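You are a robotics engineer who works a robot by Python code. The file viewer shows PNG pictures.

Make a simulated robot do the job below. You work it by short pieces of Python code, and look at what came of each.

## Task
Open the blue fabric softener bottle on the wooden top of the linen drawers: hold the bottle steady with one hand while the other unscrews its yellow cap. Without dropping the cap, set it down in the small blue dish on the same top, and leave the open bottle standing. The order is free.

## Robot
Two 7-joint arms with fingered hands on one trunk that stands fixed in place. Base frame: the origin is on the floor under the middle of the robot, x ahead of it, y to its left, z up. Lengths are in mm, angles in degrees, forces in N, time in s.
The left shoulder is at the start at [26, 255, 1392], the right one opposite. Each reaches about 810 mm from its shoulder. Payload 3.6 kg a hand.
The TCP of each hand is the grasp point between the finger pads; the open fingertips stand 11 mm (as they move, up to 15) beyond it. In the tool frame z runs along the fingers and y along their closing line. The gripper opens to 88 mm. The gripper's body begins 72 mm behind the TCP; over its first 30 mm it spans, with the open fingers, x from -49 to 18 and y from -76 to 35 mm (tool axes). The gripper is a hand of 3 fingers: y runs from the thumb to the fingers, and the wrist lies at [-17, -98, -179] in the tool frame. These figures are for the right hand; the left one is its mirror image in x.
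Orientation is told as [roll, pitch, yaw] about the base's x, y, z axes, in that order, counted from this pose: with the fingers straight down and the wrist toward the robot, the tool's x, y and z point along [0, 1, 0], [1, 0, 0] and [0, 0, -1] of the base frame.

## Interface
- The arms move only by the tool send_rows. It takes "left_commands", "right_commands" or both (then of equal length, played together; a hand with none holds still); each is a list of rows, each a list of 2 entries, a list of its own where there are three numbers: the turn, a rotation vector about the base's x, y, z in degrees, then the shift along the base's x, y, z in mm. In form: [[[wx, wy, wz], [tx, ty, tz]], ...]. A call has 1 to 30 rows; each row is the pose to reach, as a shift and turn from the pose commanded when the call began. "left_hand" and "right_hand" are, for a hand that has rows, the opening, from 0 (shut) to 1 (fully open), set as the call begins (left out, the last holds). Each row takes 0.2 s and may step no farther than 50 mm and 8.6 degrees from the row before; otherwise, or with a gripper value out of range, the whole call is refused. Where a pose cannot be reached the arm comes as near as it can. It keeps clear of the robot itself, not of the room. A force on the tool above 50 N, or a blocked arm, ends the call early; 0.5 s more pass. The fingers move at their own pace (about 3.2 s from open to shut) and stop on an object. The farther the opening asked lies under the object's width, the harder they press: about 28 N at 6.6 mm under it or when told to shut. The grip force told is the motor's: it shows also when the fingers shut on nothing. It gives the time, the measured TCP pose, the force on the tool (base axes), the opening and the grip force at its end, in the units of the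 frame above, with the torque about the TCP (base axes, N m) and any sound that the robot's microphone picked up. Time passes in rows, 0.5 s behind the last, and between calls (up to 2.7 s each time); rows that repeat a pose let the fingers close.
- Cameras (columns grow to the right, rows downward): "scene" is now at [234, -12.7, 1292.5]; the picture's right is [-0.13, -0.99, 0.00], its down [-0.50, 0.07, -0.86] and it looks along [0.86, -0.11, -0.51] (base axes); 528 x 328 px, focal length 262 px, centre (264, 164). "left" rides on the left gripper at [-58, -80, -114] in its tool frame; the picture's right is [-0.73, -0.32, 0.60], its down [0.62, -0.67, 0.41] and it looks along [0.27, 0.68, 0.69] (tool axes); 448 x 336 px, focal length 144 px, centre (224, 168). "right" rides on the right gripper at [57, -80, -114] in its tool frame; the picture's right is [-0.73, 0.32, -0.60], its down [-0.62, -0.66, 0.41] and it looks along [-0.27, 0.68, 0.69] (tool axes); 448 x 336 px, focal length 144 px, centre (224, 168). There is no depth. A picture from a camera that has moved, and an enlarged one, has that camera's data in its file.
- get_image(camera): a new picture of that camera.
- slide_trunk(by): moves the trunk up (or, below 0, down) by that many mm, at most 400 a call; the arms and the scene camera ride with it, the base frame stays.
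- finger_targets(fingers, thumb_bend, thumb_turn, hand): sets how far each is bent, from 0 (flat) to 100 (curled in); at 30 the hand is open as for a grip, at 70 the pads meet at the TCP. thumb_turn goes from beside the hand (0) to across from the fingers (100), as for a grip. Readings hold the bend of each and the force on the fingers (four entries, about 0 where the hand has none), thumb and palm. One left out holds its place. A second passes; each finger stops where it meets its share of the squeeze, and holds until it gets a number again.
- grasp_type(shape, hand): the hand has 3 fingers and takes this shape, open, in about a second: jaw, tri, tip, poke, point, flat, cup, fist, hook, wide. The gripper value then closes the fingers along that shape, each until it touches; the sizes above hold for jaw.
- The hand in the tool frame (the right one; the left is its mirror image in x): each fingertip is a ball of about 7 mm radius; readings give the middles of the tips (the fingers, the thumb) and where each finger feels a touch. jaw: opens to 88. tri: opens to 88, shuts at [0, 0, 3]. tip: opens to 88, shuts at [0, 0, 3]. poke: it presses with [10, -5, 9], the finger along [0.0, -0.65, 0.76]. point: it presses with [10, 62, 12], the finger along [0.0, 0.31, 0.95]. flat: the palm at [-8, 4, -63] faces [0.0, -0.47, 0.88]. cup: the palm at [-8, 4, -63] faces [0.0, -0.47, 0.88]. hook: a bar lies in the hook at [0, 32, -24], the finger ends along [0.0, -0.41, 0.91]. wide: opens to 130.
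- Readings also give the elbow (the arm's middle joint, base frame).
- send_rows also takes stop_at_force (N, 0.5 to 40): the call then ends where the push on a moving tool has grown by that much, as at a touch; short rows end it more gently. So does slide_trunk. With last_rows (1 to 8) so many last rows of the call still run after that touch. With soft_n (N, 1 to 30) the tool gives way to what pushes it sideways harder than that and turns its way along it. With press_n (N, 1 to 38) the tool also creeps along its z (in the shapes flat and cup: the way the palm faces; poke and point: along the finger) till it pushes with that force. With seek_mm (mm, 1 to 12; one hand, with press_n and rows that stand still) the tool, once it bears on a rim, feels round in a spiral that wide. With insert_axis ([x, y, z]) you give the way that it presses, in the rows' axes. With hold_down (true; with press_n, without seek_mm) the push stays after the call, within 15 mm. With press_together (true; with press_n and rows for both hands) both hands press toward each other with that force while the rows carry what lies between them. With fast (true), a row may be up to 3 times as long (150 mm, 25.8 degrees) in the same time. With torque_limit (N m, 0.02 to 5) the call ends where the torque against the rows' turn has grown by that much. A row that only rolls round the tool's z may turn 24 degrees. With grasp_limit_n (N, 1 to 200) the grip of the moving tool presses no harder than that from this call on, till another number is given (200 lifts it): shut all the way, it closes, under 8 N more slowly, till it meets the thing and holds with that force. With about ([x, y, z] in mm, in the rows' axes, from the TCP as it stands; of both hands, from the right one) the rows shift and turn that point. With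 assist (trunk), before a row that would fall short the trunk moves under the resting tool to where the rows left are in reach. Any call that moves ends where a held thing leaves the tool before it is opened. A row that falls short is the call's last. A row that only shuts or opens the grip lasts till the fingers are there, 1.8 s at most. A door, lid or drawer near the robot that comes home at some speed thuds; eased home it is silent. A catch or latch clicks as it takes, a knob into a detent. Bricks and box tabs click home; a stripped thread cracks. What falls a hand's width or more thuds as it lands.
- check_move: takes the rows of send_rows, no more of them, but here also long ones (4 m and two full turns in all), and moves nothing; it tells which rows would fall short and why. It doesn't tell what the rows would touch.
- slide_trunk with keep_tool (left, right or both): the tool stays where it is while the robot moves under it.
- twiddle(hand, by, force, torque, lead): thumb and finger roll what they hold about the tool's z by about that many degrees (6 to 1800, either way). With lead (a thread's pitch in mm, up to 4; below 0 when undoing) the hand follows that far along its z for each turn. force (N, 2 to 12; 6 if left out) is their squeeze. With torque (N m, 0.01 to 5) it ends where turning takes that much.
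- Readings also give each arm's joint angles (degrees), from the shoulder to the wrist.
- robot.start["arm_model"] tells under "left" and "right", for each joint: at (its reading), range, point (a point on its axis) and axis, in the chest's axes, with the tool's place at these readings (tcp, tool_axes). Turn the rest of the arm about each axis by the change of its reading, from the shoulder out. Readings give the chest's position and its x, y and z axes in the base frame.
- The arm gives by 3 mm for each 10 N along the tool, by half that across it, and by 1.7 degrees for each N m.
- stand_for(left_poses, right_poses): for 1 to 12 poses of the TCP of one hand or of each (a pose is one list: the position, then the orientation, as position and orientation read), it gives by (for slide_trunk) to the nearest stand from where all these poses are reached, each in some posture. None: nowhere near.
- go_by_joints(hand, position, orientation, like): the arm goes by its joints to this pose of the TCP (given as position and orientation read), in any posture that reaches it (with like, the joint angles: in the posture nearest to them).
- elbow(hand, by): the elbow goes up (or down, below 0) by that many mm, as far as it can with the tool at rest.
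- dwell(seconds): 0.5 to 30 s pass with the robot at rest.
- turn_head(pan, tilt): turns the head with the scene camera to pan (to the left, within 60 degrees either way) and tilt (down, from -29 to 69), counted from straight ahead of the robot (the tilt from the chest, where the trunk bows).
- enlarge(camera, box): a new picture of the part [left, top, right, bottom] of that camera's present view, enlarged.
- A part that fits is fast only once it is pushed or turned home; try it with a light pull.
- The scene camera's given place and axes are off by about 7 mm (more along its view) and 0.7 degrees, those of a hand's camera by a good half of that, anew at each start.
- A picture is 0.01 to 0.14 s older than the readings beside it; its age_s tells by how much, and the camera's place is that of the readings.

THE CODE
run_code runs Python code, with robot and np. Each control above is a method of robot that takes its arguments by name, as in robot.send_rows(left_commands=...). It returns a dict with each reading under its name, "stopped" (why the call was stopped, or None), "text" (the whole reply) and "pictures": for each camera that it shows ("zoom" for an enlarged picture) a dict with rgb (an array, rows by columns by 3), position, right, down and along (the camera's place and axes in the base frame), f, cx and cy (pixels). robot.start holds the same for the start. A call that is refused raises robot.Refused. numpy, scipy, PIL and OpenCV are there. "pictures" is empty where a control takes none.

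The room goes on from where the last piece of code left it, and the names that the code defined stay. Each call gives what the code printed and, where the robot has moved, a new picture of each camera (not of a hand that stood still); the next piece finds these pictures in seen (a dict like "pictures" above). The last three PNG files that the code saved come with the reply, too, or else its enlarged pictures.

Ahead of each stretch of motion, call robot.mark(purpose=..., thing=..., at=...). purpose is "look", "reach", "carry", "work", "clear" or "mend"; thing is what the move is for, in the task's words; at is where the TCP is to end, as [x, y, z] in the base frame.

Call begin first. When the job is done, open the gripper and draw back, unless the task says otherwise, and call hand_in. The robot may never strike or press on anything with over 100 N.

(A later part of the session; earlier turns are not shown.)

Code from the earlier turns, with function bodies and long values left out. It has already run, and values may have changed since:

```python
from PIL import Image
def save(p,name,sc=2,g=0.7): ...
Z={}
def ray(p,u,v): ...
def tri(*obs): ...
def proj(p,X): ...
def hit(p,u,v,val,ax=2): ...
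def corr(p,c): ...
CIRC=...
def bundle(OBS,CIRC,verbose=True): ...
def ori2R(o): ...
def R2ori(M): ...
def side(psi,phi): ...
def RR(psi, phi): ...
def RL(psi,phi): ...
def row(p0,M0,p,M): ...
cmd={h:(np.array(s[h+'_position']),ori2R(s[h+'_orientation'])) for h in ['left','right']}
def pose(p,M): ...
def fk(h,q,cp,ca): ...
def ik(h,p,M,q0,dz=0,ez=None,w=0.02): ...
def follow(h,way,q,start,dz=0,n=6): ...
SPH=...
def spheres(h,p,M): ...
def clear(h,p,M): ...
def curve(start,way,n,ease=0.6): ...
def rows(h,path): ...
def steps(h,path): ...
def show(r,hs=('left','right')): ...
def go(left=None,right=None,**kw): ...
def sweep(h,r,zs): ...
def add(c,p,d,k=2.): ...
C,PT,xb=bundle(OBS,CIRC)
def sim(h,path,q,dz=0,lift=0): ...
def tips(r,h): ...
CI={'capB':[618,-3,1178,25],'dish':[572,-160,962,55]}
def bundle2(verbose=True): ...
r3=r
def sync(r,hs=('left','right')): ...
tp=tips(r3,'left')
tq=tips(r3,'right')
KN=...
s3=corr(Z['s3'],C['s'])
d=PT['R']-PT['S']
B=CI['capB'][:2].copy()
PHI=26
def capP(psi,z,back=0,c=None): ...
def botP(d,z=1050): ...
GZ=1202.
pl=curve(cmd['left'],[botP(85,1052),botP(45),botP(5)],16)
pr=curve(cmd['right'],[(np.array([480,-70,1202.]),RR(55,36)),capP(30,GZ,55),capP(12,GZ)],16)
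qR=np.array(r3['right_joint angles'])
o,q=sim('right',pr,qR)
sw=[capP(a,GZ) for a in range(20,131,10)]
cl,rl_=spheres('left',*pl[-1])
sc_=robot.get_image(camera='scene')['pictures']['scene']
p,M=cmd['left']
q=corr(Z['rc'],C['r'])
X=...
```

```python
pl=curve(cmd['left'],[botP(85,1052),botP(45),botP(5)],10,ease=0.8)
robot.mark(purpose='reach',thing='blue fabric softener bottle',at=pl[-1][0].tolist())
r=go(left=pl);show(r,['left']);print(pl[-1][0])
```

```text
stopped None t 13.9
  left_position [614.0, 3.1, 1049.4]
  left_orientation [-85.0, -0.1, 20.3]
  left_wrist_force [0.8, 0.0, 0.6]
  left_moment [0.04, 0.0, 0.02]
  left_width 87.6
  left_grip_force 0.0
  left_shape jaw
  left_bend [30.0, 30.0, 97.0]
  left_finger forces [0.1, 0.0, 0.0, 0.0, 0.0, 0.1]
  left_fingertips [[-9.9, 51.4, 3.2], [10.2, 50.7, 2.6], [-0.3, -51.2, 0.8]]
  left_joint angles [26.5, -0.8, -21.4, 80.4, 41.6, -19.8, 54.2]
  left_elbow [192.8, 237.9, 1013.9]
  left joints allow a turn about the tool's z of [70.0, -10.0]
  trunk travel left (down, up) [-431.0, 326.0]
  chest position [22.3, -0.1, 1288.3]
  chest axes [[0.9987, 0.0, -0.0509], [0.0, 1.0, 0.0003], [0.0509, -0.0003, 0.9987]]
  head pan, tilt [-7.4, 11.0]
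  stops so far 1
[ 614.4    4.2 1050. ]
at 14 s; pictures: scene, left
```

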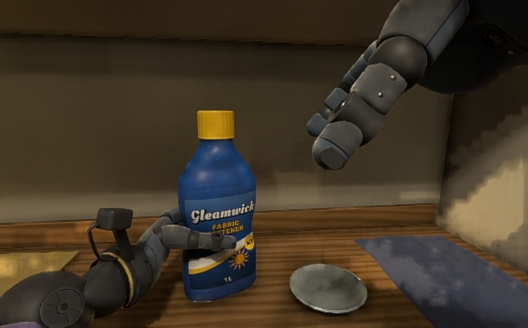

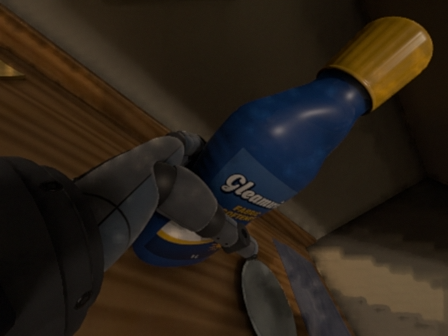

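```python
robot.mark(purpose='reach',thing='blue fabric softener bottle',at=cmd['left'][0].tolist())
r=go(left=[cmd['left']],left_hand=0);show(r,['left']);r4=r
Z['s4']=robot.enlarge(camera='scene',box=[20,170,270,325])['pictures']['zoom'];save(Z['s4'],'zs4.png',3,0.5)
Z['r4']=robot.enlarge(camera='right',box=[0,90,260,285])['pictures']['zoom'];save(Z['r4'],'zr4.png',3,0.5)
p,M=np.array(r['left_position']),ori2R(r['left_orientation'])
for k,c in [('s4','s'),('r4','r')]:
    q=corr(Z[k],C[c])
    for L_ in [0,20,40]:
        W=p+M@(np.array([-58,-80,-114])-L_*np.array([.27,.68,.69]));print(k,L_,W,proj(q,W)*3)
    print({n:proj(q,PT[n])*3 for n in ['sun','labTL','1L']})
```

```text
stopped None t 16.4
  left_position [613.9, 2.8, 1048.5]
  left_orientation [-85.0, 0.0, 20.3]
  left_wrist_force [0.9, 1.4, -0.5]
  left_mean force [0.74, 0.28, 0.19]
  left_moment [-0.01, 0.06, -0.04]
  left_width 48.7
  left_grip_force 27.5
  left_shape jaw
  left_bend [43.0, 51.0, 100.0]
  left_finger forces [18.0, 9.9, 0.0, 0.0, 27.0, 0.0]
  left_fingertips [[-9.9, 36.8, 3.1], [10.1, 37.0, 3.2], [0.0, -31.1, 3.5]]
  left_touch [[-10.5, 33.0, 4.4], [9.8, 32.0, 3.1], [-0.8, -25.6, 2.5]]
  left_joint angles [26.4, -0.7, -21.4, 80.4, 41.7, -19.8, 54.2]
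  left_elbow [192.8, 237.9, 1013.9]
  left joints allow a turn about the tool's z of [70.0, -10.0]
  trunk travel left (down, up) [-431.0, 326.0]
  chest position [22.4, 0.0, 1288.3]
  chest axes [[0.9987, 0.0, -0.0509], [0.0, 1.0, 0.0003], [0.0509, -0.0003, 0.9987]]
  head pan, tilt [-7.4, 11.0]
  stops so far 1
s4 0 [ 501.2   76.8 1116.2] [712.1 291.5]
s4 20 [ 483.9   84.6 1122.8] [605.3 297.7]
s4 40 [ 466.5   92.3 1129.4] [479.5 304.9]
{'sun': array([1390.4,  563.3]), 'labTL': array([1043.7,  185.6]), '1L': array([1317.9,  690.6])}
r4 0 [ 501.2   76.8 1116.2] [715.9 476.8]
r4 20 [ 483.9   84.6 1122.8] [664.2 503.8]
r4 40 [ 466.5   92.3 1129.4] [605.1 534.7]
{'sun': array([1054.6,  474.5]), 'labTL': array([877.4, 357.1]), '1L': array([1028.5,  514.6])}
at 16 s; pictures: scene, left, zs4.png, zr4.png
```

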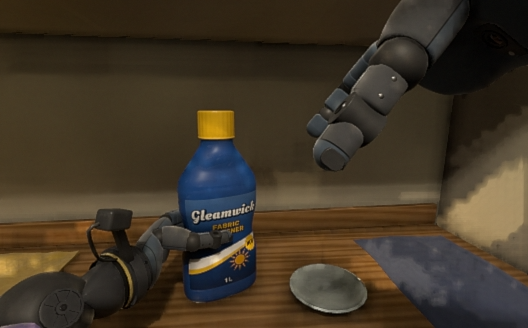

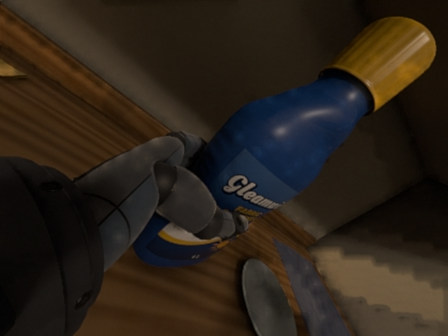

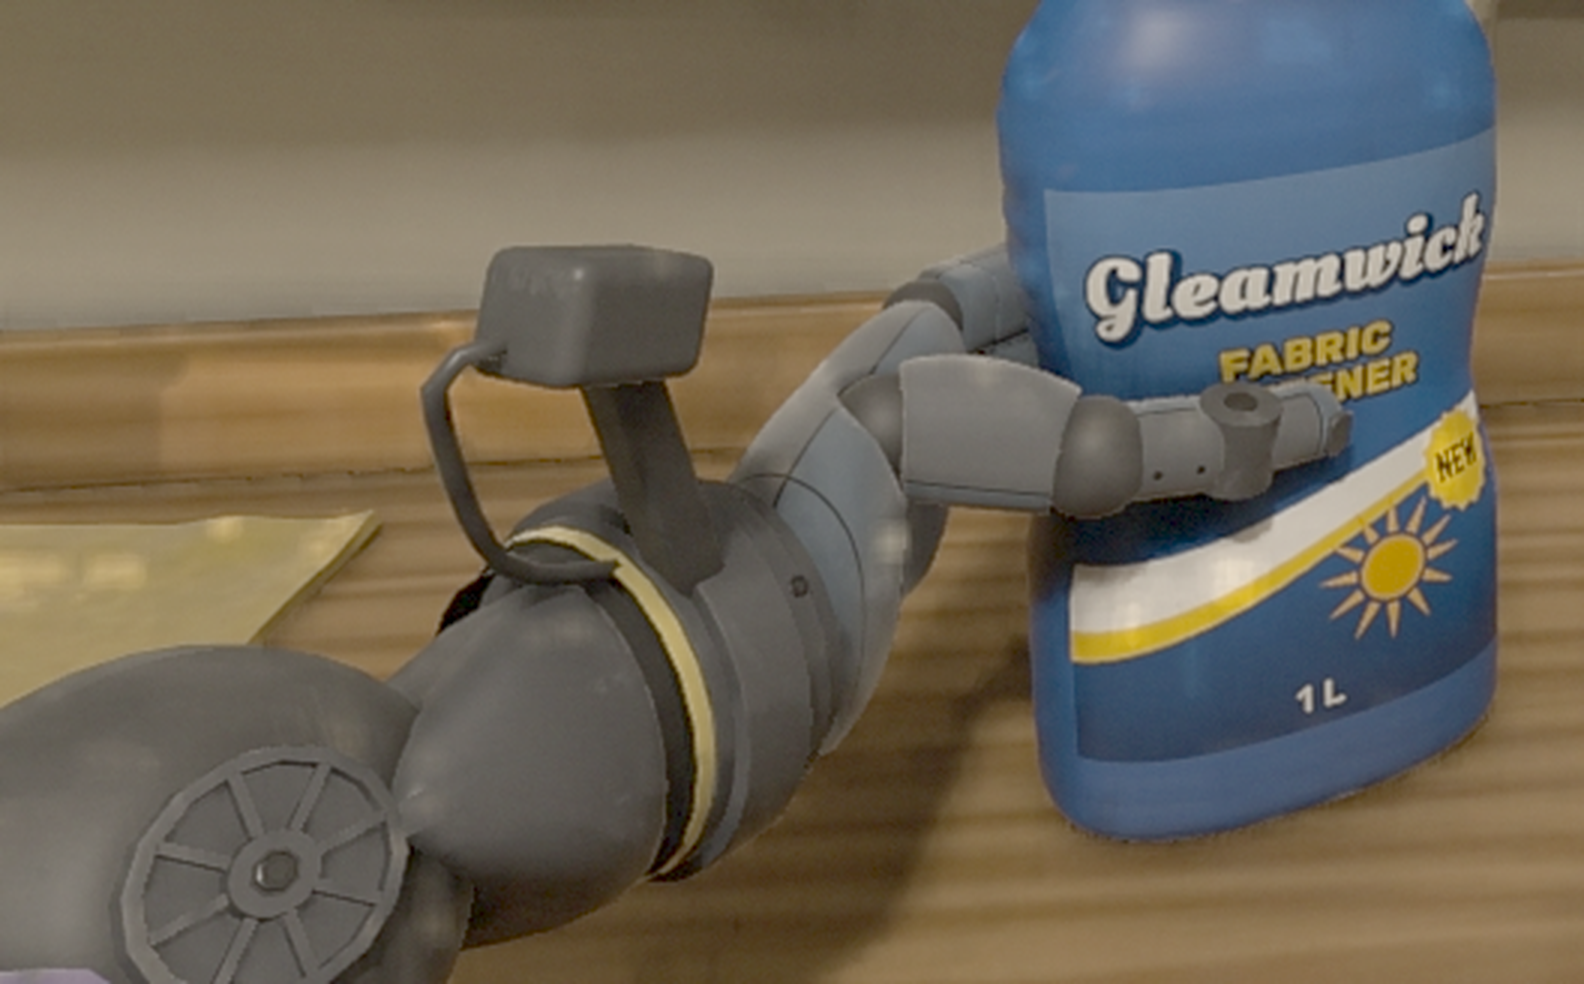

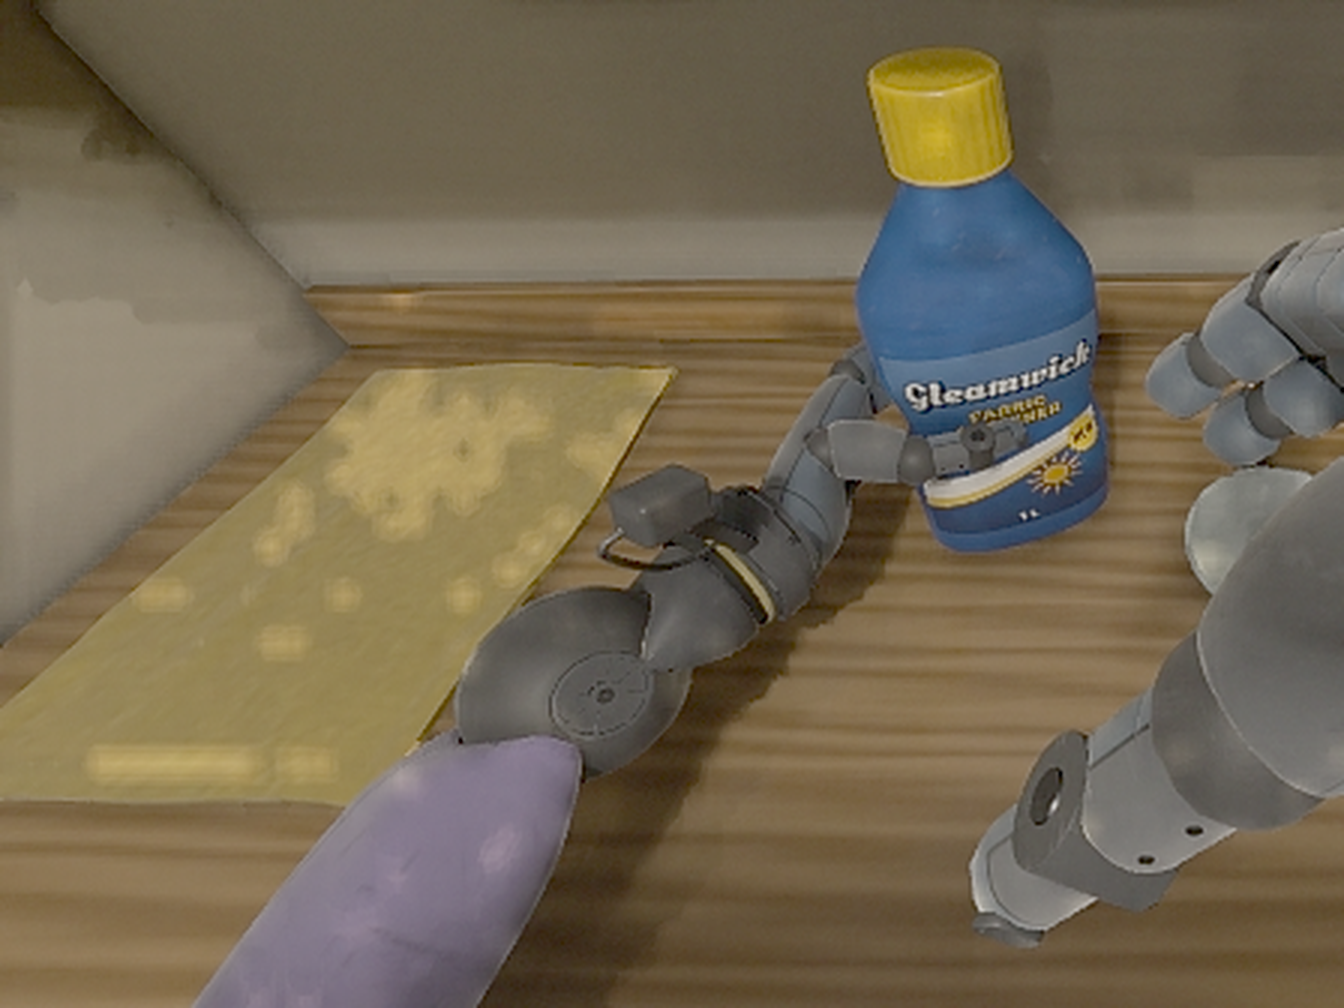

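```python
PHI=17;GZ=1201.5;B=np.array([617.,-0.6])
SPH[-1]=[57+.27*22,-80-.68*22,-114-.69*22,16];SPH[-2,3]=40;SPH[-3,3]=36
pr=curve(cmd['right'],[(np.array([480,-70,1201.]),RR(55,32)),capP(28,GZ,55),capP(8,GZ)],14,ease=0.75)
print(steps('right',pr))
o,q=sim('right',pr,qR);print(o[[3,7,10,13]])
sw=[capP(a,GZ) for a in range(20,121,10)]+[capP(a,GZ) for a in range(110,-1,-30)]+[capP(0,GZ)]
print(sim('right',sw,q)[0])
print('cap in right tool',np.array([M.T@(np.r_[B,GZ]-p) for p,M in pr]).T)
t=robot.check_move(right_commands=rows('right',pr+sw))['text'];print(t)
if t.startswith('every'):
    robot.mark(purpose='reach',thing='yellow cap',at=pr[-1][0].tolist())
    r=go(right=pr,right_hand=0.85);show(r,['right']);print(pr[-1][0],R2ori(pr[-1][1]));r5=r
    Z['s5']=robot.enlarge(camera='scene',box=[140,80,290,175])['pictures']['zoom'];save(Z['s5'],'zs5.png',2,0.6)
    Z['r5']=robot.enlarge(camera='right',box=[120,120,320,290])['pictures']['zoom'];save(Z['r5'],'zr5.png',3,0.6)
```

```text
(np.float64(23.05679883240016), np.float64(7.509052081644859))
[[ 259.6 -363.3 1096.7  137.8  -99.3    0.    82.8  128.7]
 [ 263.2 -292.4 1074.9  119.9  -91.7    0.    67.5  136.3]
 [ 283.9 -211.9 1099.7   95.9  -97.7    0.    34.3  180. ]
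 [ 292.1 -163.6 1129.6   77.6 -101.     0.    31.4  200.3]]
[[ 291.4 -201.6 1112.5   88.7  -93.1    0.    31.4  189.5]
 [ 290.  -232.9 1104.2   95.3  -85.4    0.    31.4  169.7]
 [ 288.6 -263.8 1101.5   99.5  -76.7    0.    31.4  150.8]
 [ 288.1 -293.9 1104.8  101.3  -67.1    0.    31.4  133.9]
 [ 289.2 -322.2 1114.9  100.7  -56.7    0.    31.4  120.2]
 [ 292.7 -347.6 1132.7   97.6  -45.7    0.    31.4  111.1]
 [ 299.1 -367.5 1158.5   92.1  -34.6    0.    31.4  107.9]
 [ 304.1 -365.8 1167.4   84.3  -31.3    0.    31.4  111. ]
 [ 310.1 -340.9 1160.6   73.9  -41.3    0.    31.4  119.9]
 [ 322.4 -312.2 1171.5   60.3  -54.1    0.    31.4  133.5]
 [ 338.8 -275.6 1204.    40.3  -68.2    0.    31.4  150.3]
 [ 322.1 -310.3 1169.8   60.3  -54.7    0.    31.4  133.5]
 [ 272.5 -279.9 1083.    92.1  -52.2    0.    31.4  107.9]
 [ 233.6 -191.1 1052.6  101.3  -62.5    0.    31.4  133.9]
 [ 235.2 -134.2 1077.2   88.7  -78.9    0.    31.4  189.5]
 [ 268.2 -113.9 1129.1   68.   -98.7    0.    31.4  205.1]]
cap in right tool [[110.5 106.1  98.5  87.6  74.   58.5  42.6  29.2  19.3  12.8   8.    4.3
    1.6   0. ]
 [163.9 147.3 125.9 101.6  75.7  50.6  29.6  13.8   3.3  -3.   -5.   -4.
   -1.9   0. ]
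 [ 96.2 102.7 109.  113.4 114.7 110.8  99.7  83.3  64.8  46.8  30.9  18.1
    9.1   4. ]]
every row is in reach
right fingertips at the last pose, as now bent (base frame): [[619.0, -52.0, 1210.0], [613.0, -52.0, 1190.0], [614.0, 50.0, 1201.0]]
stopped None t 19.7
  right_position [612.5, -0.8, 1201.6]
  right_orientation [73.2, -0.1, -82.3]
  right_wrist_force [-0.2, 1.0, 0.6]
  right_moment [0.04, -0.01, -0.02]
  right_width 75.0
  right_grip_force 0.1
  right_shape jaw
  right_bend [36.0, 36.0, 98.0]
  right_finger forces [0.0, 0.0, 0.0, 0.0, 0.1, 0.0]
  right_fingertips [[10.7, 43.6, 3.1], [-9.9, 43.6, 3.7], [-0.2, -46.0, 2.5]]
  right_joint angles [63.0, -9.3, -61.1, 77.1, -30.8, -105.1, 150.6]
  right_elbow [308.6, -176.8, 1151.4]
  right joints allow a turn about the tool's z of [50.0, -210.0]
  trunk travel left (down, up) [-431.0, 326.0]
  chest position [22.0, 0.2, 1288.1]
  chest axes [[0.9987, 0.0, -0.0513], [0.0, 1.0, -0.0002], [0.0513, 0.0002, 0.9987]]
  head pan, tilt [-7.4, 11.0]
  stops so far 1
[ 613.2   -1.1 1202.7] [ 73.   0. -82.]
at 20 s; pictures: scene, right, zs5.png, zr5.png
```

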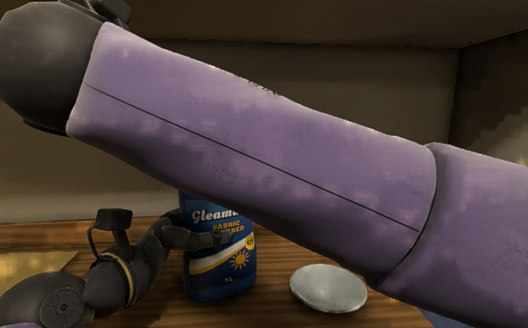

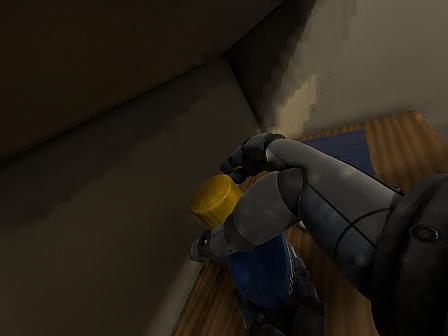

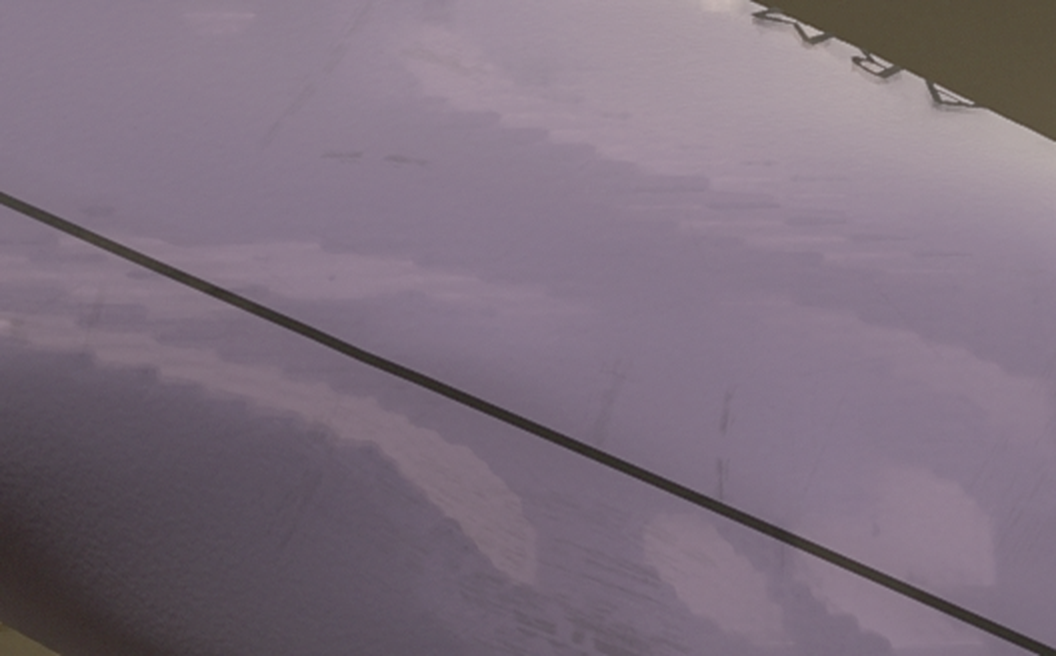

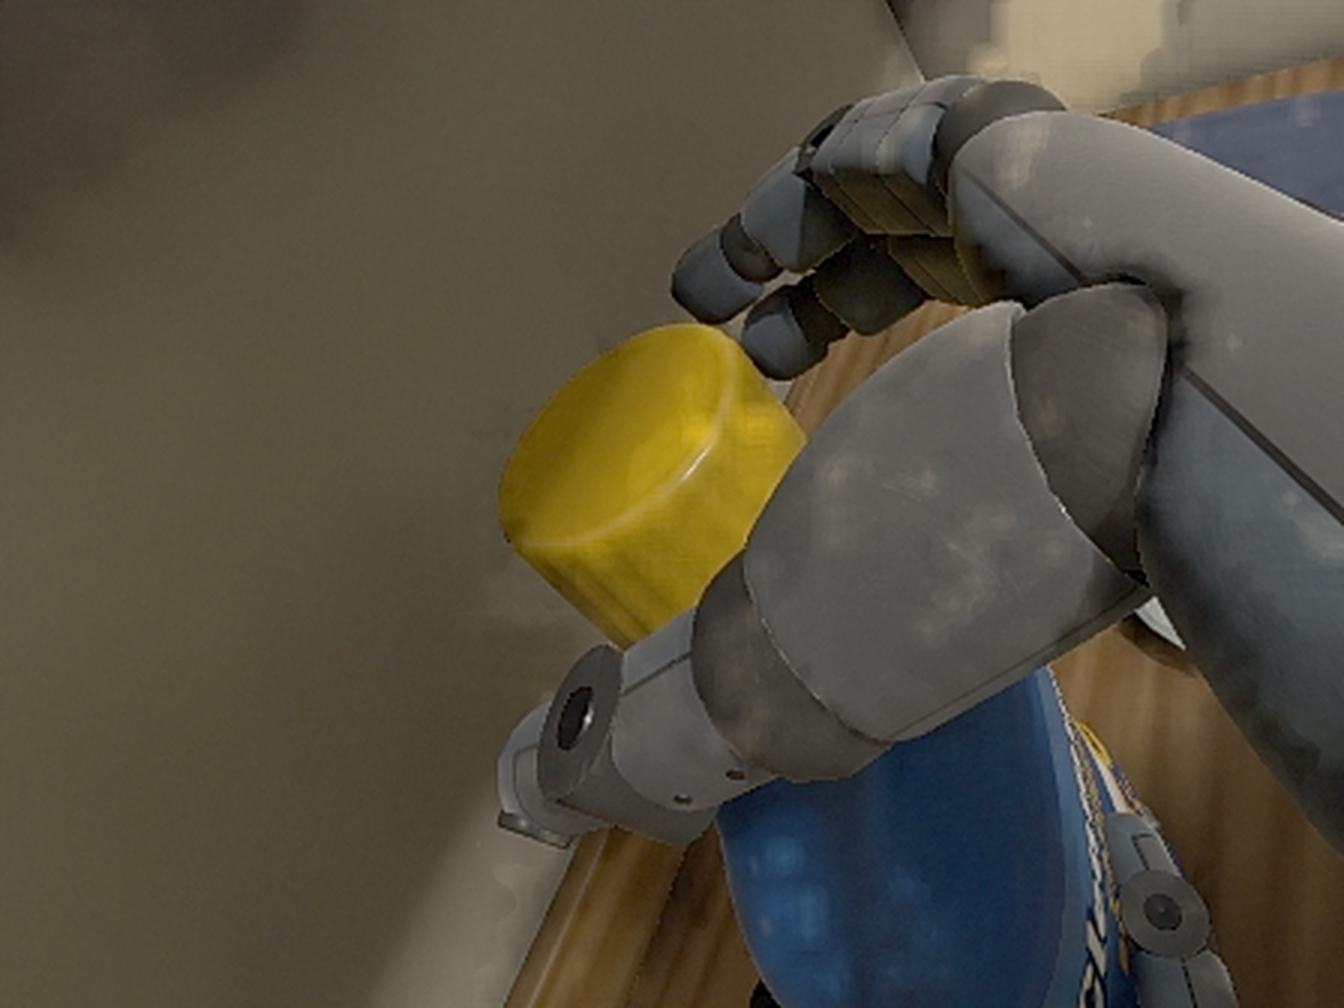

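```python
from PIL import ImageDraw
def overlay(p,c,name,circs=(),pts=(),sc=3,g=0.6):
    q=corr(p,C[c]);a=(255*(p['rgb']/255.)**g).astype(np.uint8)
    im=Image.fromarray(a);im=im.resize((im.width*sc,im.height*sc),Image.LANCZOS);d=ImageDraw.Draw(im)
    t=np.linspace(0,2*np.pi,60)
    for x,y,z,rad in circs:
        for u,v in proj(q,np.c_[x+rad*np.cos(t),y+rad*np.sin(t),z+0*t])*sc: d.ellipse([u-1.5,v-1.5,u+1.5,v+1.5],fill='red')
    for X in pts:
        u,v=proj(q,X)*sc;d.ellipse([u-4,v-4,u+4,v+4],outline='lime',width=2)
    im.save(name)
zoom=lambda c,b:robot.enlarge(camera=c,box=b)['pictures']['zoom']
CAP=[(*B,1180.3,24.8),(*B,1216,23.7)]
overlay(Z['r5'],'r','o1.png',CAP,tips(r5,'right'))
Z['l5']=zoom('left',[270,0,448,134]);overlay(Z['l5'],'l','o2.png',CAP,tips(r5,'right'))
```

```text
at 20 s; pictures: o1.png, o2.png
```

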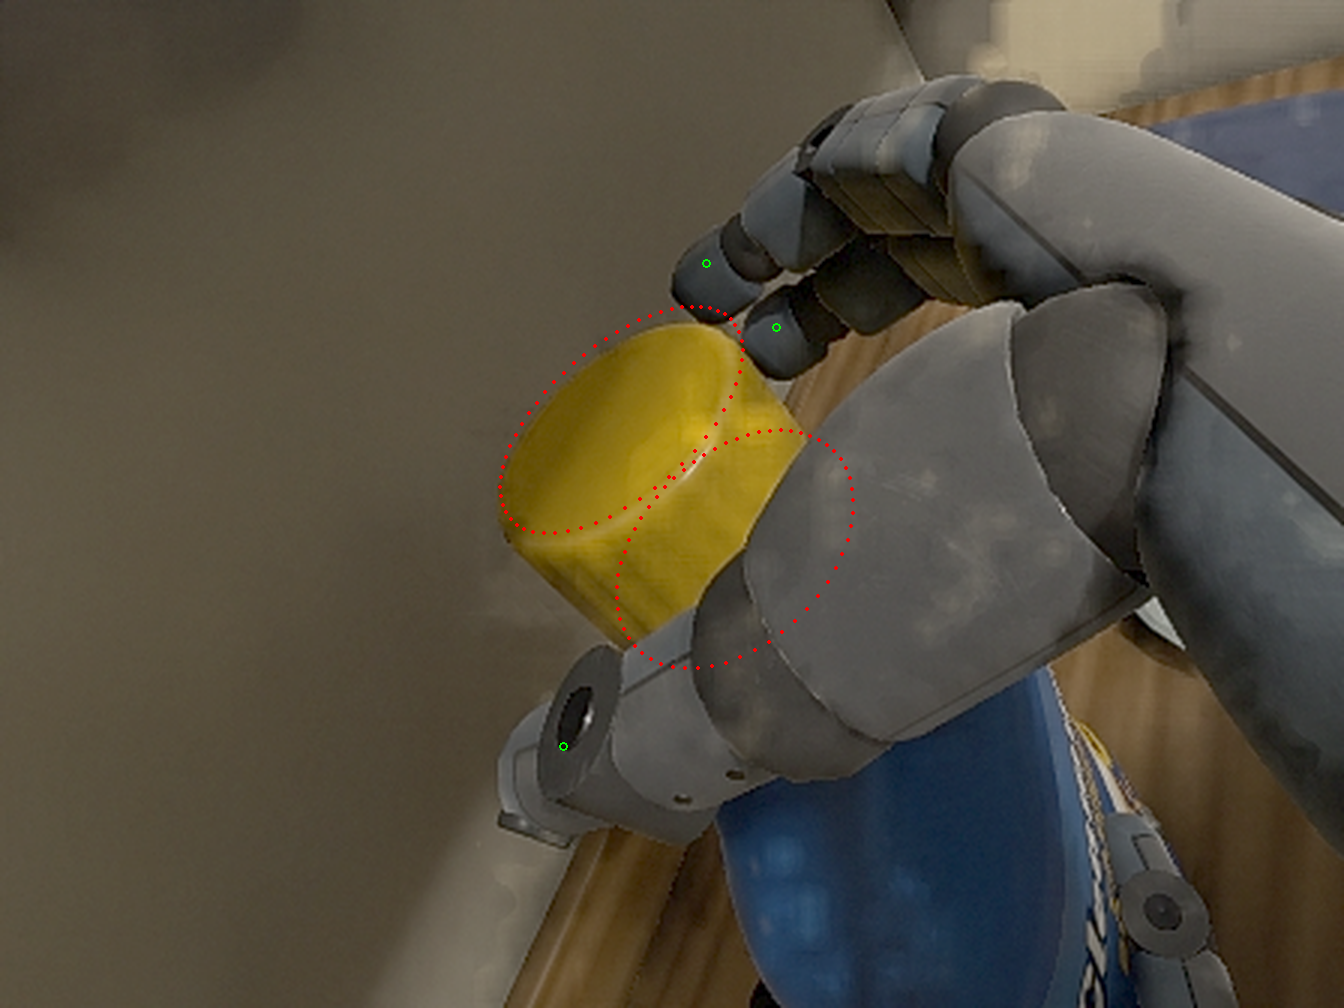

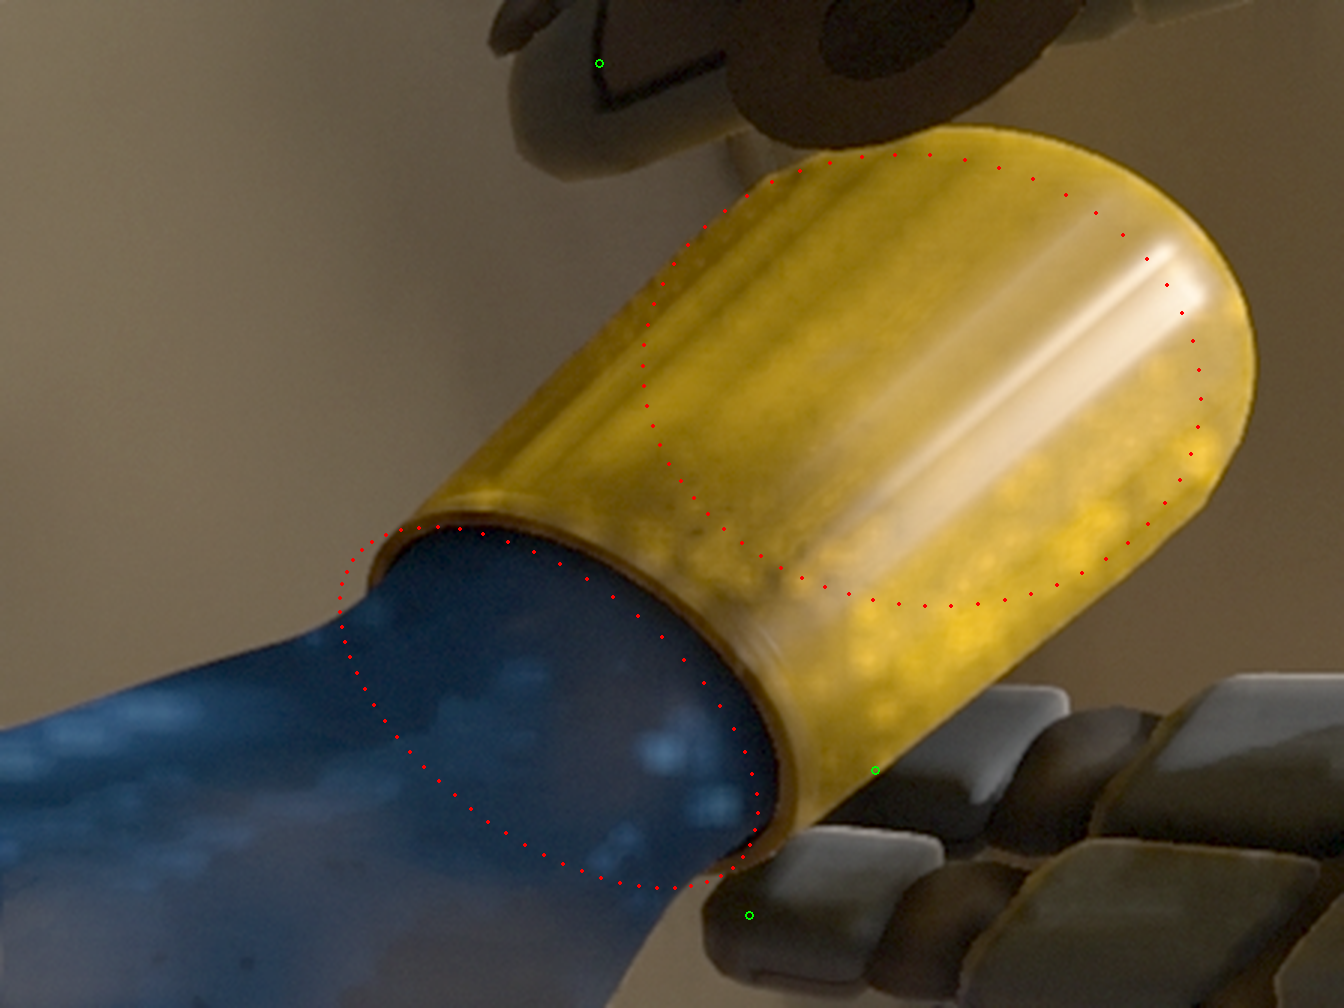

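```python
def capP(psi,z,back=0,c=None,phi=None):
    M=RR(psi,PHI if phi is None else phi);c=B if c is None else c
    return np.r_[c,z]-2.0*M[:,2]-back*side(psi,0),M
def brief(r):
    print('stopped',r['stopped'],'t',r['time_s'])
    for h in ['right','left']:
        if h+'_position' not in r: continue
        print(h,{k[len(h)+1:]:r[k] for k in r if k.startswith(h+'_') and k[len(h)+1:] not in('shape','bend')})
    for k in r:
        if not(k.startswith(('left','right','chest','trunk','head','text','pictures','time_s')) or k=='stopped'): print('  *',k,r[k])
    if 'right_position' in r:
        t=tips(r,'right');print('  grip centre',(t[0]+t[1])/4+t[2]/2)
robot.mark(purpose='reach',thing='yellow cap',at=capP(8,GZ)[0].tolist())
r=go(right=[capP(8,GZ)]*7,right_hand=0);brief(r);r6=r
```

```text
stopped None t 21.5
right {'position': [614.8, -0.8, 1199.7], 'orientation': [73.1, -0.1, -82.3], 'wrist_force': [1.3, -0.8, 0.1], 'mean force': [0.28, -0.48, -0.07], 'moment': [0.01, -0.01, 0.01], 'width': 43.0, 'grip_force': 28.4, 'finger forces': [11.0, 10.8, 0.1, 0.0, 20.4, 0.0], 'fingertips': [[9.7, 29.2, 3.1], [-9.3, 29.2, 3.0], [-0.5, -29.4, 2.3]], 'touch': [[10.1, 24.6, 3.5], [-9.8, 23.6, 2.7], [0.3, -24.5, 1.5]], 'joint angles': [64.1, -8.7, -62.5, 76.4, -28.8, -105.2, 152.1], 'elbow': [314.1, -184.3, 1154.2]}
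left {'position': [613.9, 3.1, 1048.7], 'orientation': [-85.0, 0.0, 20.3], 'wrist_force': [-0.5, 0.1, 0.5], 'mean force': [0.43, -0.59, 0.46], 'moment': [0.02, 0.01, 0.0], 'width': 47.7, 'grip_force': 28.0, 'finger forces': [17.6, 9.6, 0.1, 0.0, 27.3, 0.0], 'fingertips': [[-9.9, 36.8, 3.1], [10.1, 37.0, 3.2], [0.0, -31.1, 3.5]], 'touch': [[-9.8, 33.4, 4.0], [9.6, 31.8, 4.1], [-1.7, -27.0, 2.7]], 'joint angles': [26.4, -0.7, -21.4, 80.5, 41.7, -19.8, 54.2], 'elbow': [188.5, 238.5, 1015.3]}
  * stops so far 1
  grip centre [ 617.3   -0.4 1198.8]
at 21 s; pictures: scene, right
```

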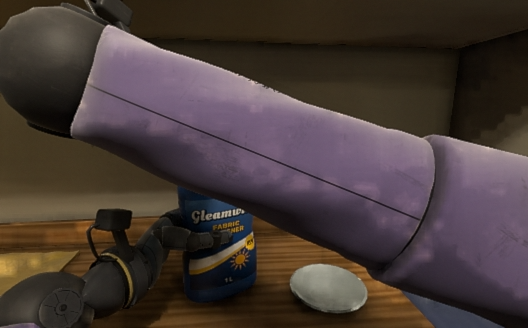

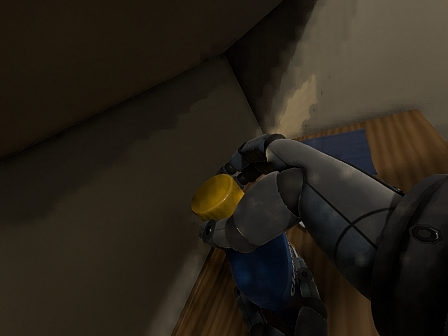

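```python
def arc(a0,a1,z0,z1,n,ease=0.6):
    u=np.linspace(0,1,n+1)[1:];t=(1-ease)*u+ease*u*u*(3-2*u)
    return [capP(a0+(a1-a0)*k,z0+(z1-z0)*k) for k in t]
Z['l6']=zoom('left',[270,0,448,134])
pa=arc(8,38,GZ,GZ+0.3,8,0.4)
robot.mark(purpose='work',thing='yellow cap',at=pa[-1][0].tolist())
r=go(right=pa,torque_limit=2.5);brief(r)
Z['l7']=zoom('left',[270,0,448,134])
overlay(Z['l6'],'l','o1.png',CAP,sc=2);overlay(Z['l7'],'l','o2.png',CAP,sc=2)
overlay(zoom('scene',[120,180,330,310]),'s','o3.png',pts=[PT[n] for n in ['sun','1L','labTL','stripeT','labBL','new']],sc=2)
```

```text
stopped None t 23.4
right {'position': [616.0, -3.4, 1200.4], 'orientation': [73.3, 0.4, -52.8], 'wrist_force': [1.6, -1.9, 0.3], 'moment': [-0.02, 0.01, -0.14], 'width': 35.6, 'grip_force': 28.2, 'finger forces': [15.0, 12.6, 0.0, 0.1, 25.9, 0.0], 'fingertips': [[9.3, 28.1, 3.1], [-11.1, 28.1, 3.1], [-0.6, -29.8, 3.3]], 'touch': [[10.2, 24.2, 3.0], [-10.1, 23.8, 1.9], [0.1, -24.8, 1.7]], 'joint angles': [63.4, 11.1, -64.2, 98.0, -10.3, -82.1, 146.2], 'elbow': [317.3, -290.9, 1145.2]}
left {'position': [613.5, 2.8, 1048.0], 'orientation': [-85.0, 0.0, 20.8], 'wrist_force': [-0.5, 1.1, 1.4], 'moment': [0.01, -0.07, 0.16], 'width': 45.3, 'grip_force': 27.7, 'finger forces': [18.2, 9.8, 0.1, 0.0, 27.1, 0.1], 'fingertips': [[-10.1, 36.1, 2.5], [10.0, 36.4, 3.6], [1.0, -32.9, 2.3]], 'touch': [[-10.1, 32.2, 3.5], [10.3, 31.2, 4.4], [-0.8, -27.9, 2.9]], 'joint angles': [26.0, -1.2, -20.9, 80.6, 40.7, -19.8, 54.3], 'elbow': [187.1, 238.6, 1013.5]}
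  * stops so far 1
  grip centre [ 617.7   -1.  1198.8]
at 23 s; pictures: scene, right, o1.png, o2.png, o3.png
```

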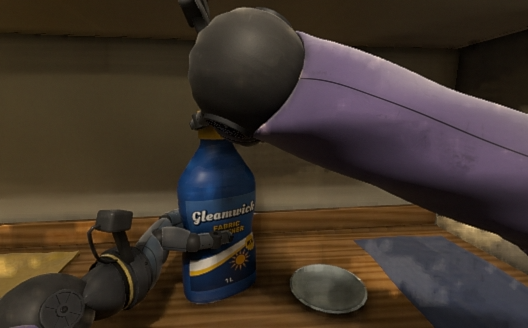

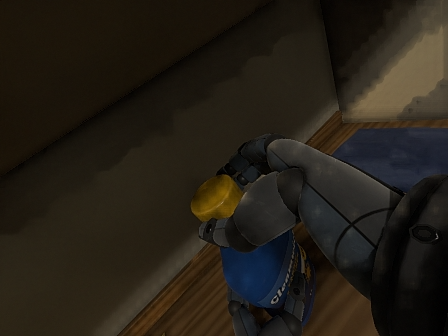

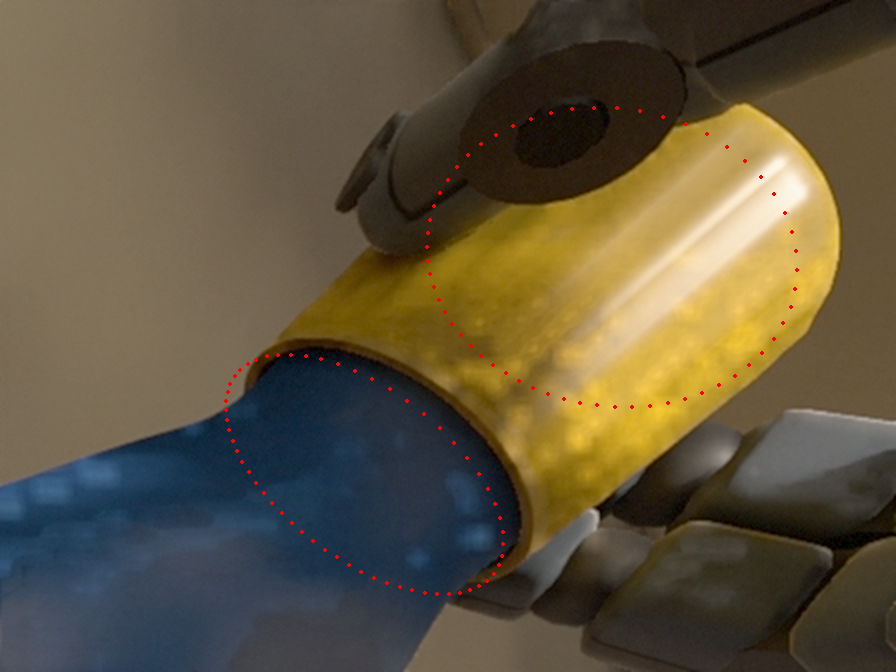

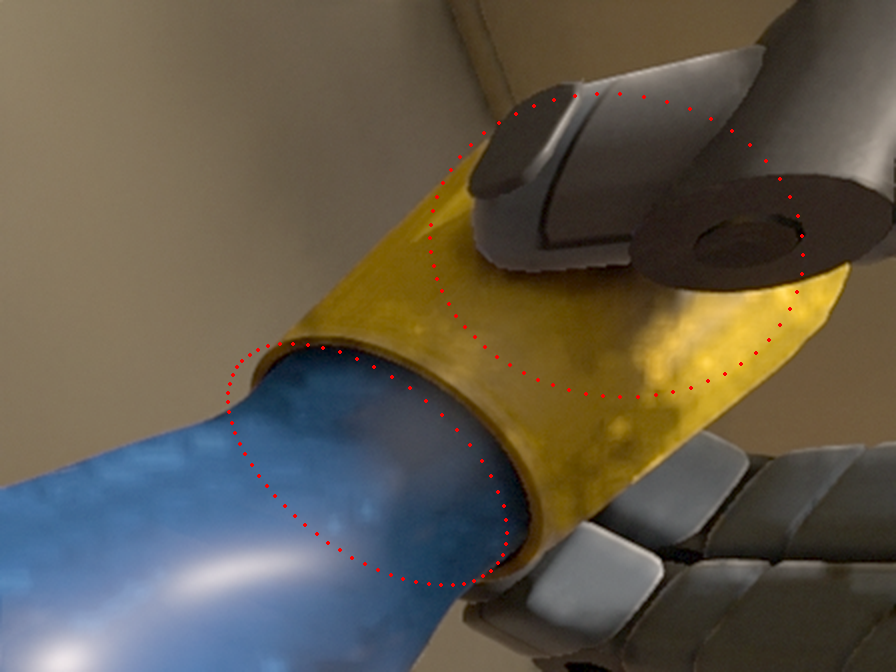

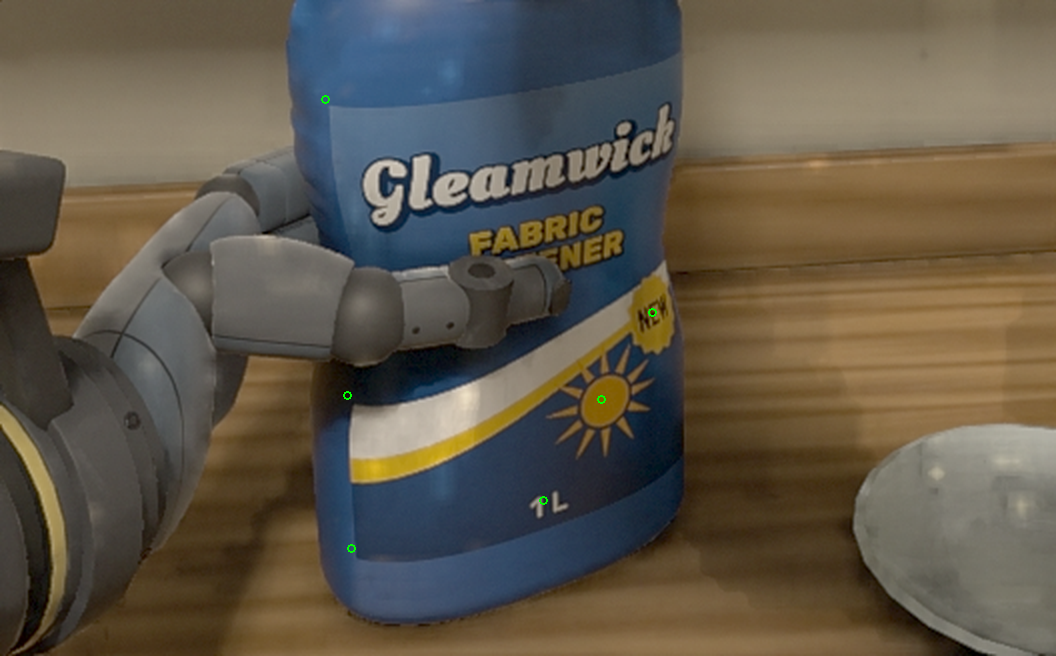

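```python
B=np.array([617.,-0.9])
pa=arc(38,118,GZ+0.3,GZ+2.5,13,0.5);print(steps('right',pa))
robot.mark(purpose='work',thing='yellow cap',at=pa[-1][0].tolist())
r=go(right=pa,torque_limit=1.5);brief(r)
def look():
    overlay(zoom('left',[270,0,448,134]),'l','o1.png',CAP,sc=2)
    Z['sl']=zoom('scene',[165,90,285,165]);overlay(Z['sl'],'s','o2.png',CAP,sc=2)
look()
```

```text
(np.float64(0.4170691244321568), np.float64(7.683204369594913))
stopped None t 26.9
right {'position': [619.0, -3.0, 1202.7], 'orientation': [73.2, 0.3, 27.9], 'wrist_force': [0.2, -0.5, -3.6], 'moment': [-0.05, 0.07, -0.05], 'width': 35.9, 'grip_force': 28.2, 'finger forces': [13.4, 14.2, 0.1, 0.1, 27.2, 0.0], 'fingertips': [[9.3, 28.1, 3.1], [-11.1, 28.1, 3.1], [-0.3, -29.4, 3.3]], 'touch': [[9.8, 24.1, 3.4], [-10.1, 23.8, 3.3], [-1.5, -25.1, 2.4]], 'joint angles': [103.9, 10.0, -137.2, 45.5, 40.2, 55.0, 153.0], 'elbow': [348.1, -289.8, 1328.1]}
left {'position': [613.4, 2.3, 1048.2], 'orientation': [-85.0, -0.1, 20.5], 'wrist_force': [-0.4, -0.1, 0.2], 'moment': [-0.03, -0.07, 0.06], 'width': 45.3, 'grip_force': 28.4, 'finger forces': [16.9, 9.4, 0.0, 0.0, 26.4, 0.0], 'fingertips': [[-10.1, 36.1, 2.5], [10.0, 36.4, 3.6], [1.0, -32.9, 2.3]], 'touch': [[-10.0, 32.1, 2.7], [10.3, 30.8, 3.8], [-1.3, -27.1, 3.9]], 'joint angles': [26.1, -0.8, -21.2, 80.7, 41.4, -19.8, 54.1], 'elbow': [188.2, 240.4, 1013.5]}
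  * stops so far 1
  grip centre [ 617.1   -0.8 1201.2]
at 27 s; pictures: scene, right, o1.png, o2.png
```

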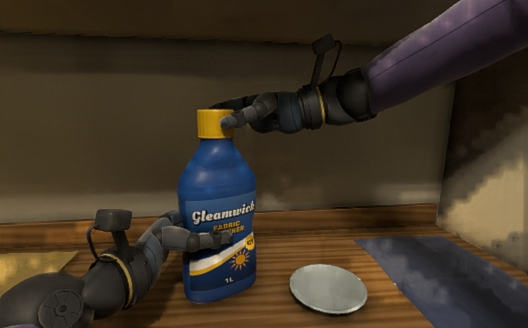

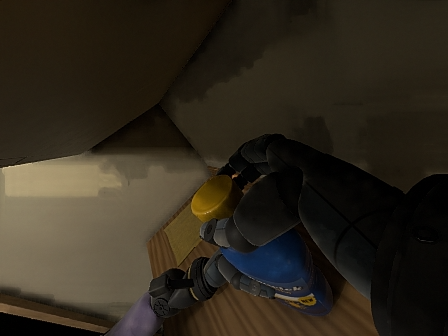

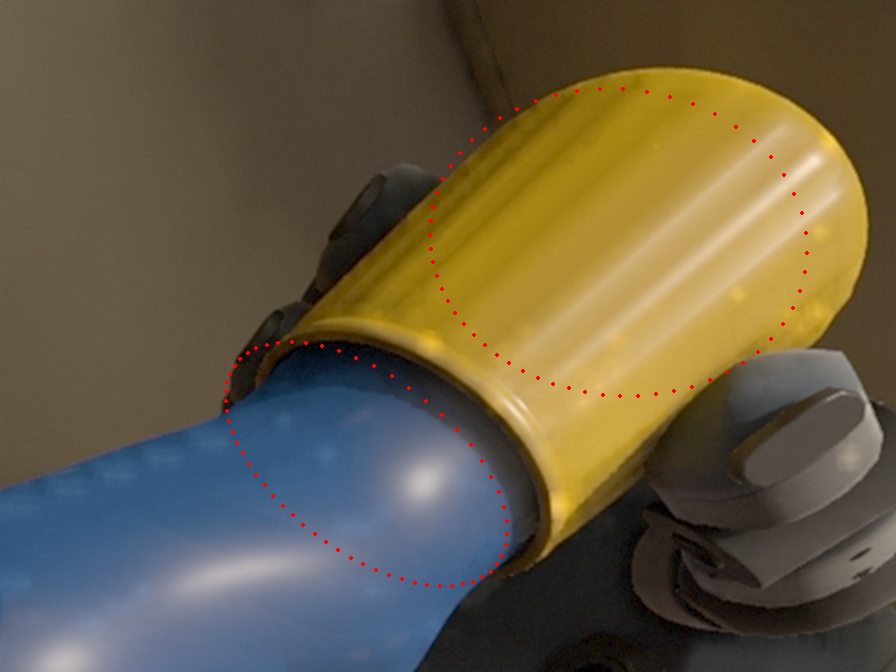

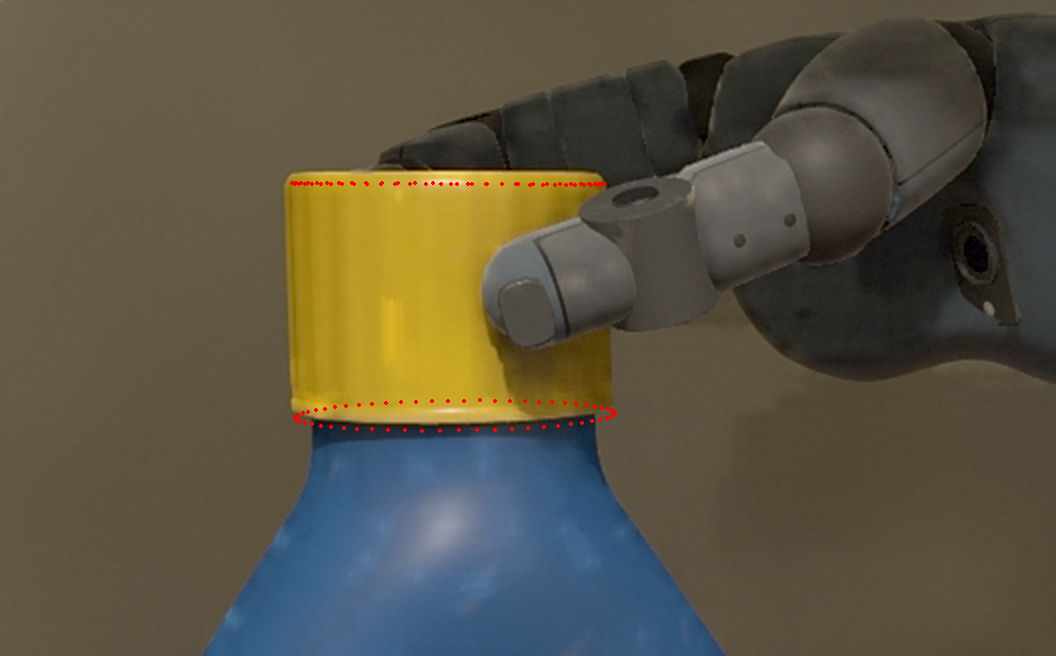

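```python
z=GZ+1.8
pa=[cmd['right']]*2+arc(118,12,GZ+2.5,z,16,0.5);print(steps('right',pa))
t=robot.check_move(right_commands=rows('right',pa))['text'];print(t)
if t.startswith('every'):
    robot.mark(purpose='reach',thing='yellow cap',at=pa[-1][0].tolist())
    r=go(right=pa,right_hand=0.72);brief(r);print(pa[-1][0])
```

```text
(np.float64(0.28068222947169963), np.float64(8.255371093750004))
every row is in reach
right fingertips at the last pose, as now bent (base frame): [[626.0, -28.0, 1211.0], [621.0, -29.0, 1192.0], [611.0, 28.0, 1200.0]]
stopped None t 31.6
right {'position': [615.5, -1.7, 1202.0], 'orientation': [73.2, 0.1, -78.4], 'wrist_force': [0.2, 0.2, 0.5], 'moment': [0.0, 0.0, -0.02], 'width': 63.2, 'grip_force': 0.1, 'finger forces': [0.0, 0.0, 0.0, 0.1, 0.0, 0.0], 'fingertips': [[9.3, 39.1, 3.3], [-9.7, 39.3, 2.5], [-0.1, -40.4, 2.2]], 'joint angles': [73.4, -2.1, -74.9, 81.0, -11.5, -106.7, 161.5], 'elbow': [332.5, -216.2, 1190.8]}
left {'position': [612.7, 2.9, 1048.6], 'orientation': [-85.0, 0.0, 20.4], 'wrist_force': [0.3, 0.3, -0.3], 'moment': [-0.03, 0.01, 0.01], 'width': 45.3, 'grip_force': 28.0, 'finger forces': [17.2, 9.1, 0.0, 0.0, 26.4, 0.0], 'fingertips': [[-10.1, 36.1, 2.5], [10.0, 36.4, 3.6], [1.0, -32.9, 2.3]], 'touch': [[-10.1, 31.6, 2.7], [10.2, 31.2, 4.0], [-1.4, -26.6, 3.4]], 'joint angles': [26.3, -0.9, -21.2, 80.6, 41.4, -20.0, 54.1], 'elbow': [183.8, 237.9, 1011.6]}
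  * stops so far 1
  grip centre [ 617.7   -0.6 1201.1]
[ 615.1   -1.3 1203.9]
at 32 s; pictures: scene, right
```

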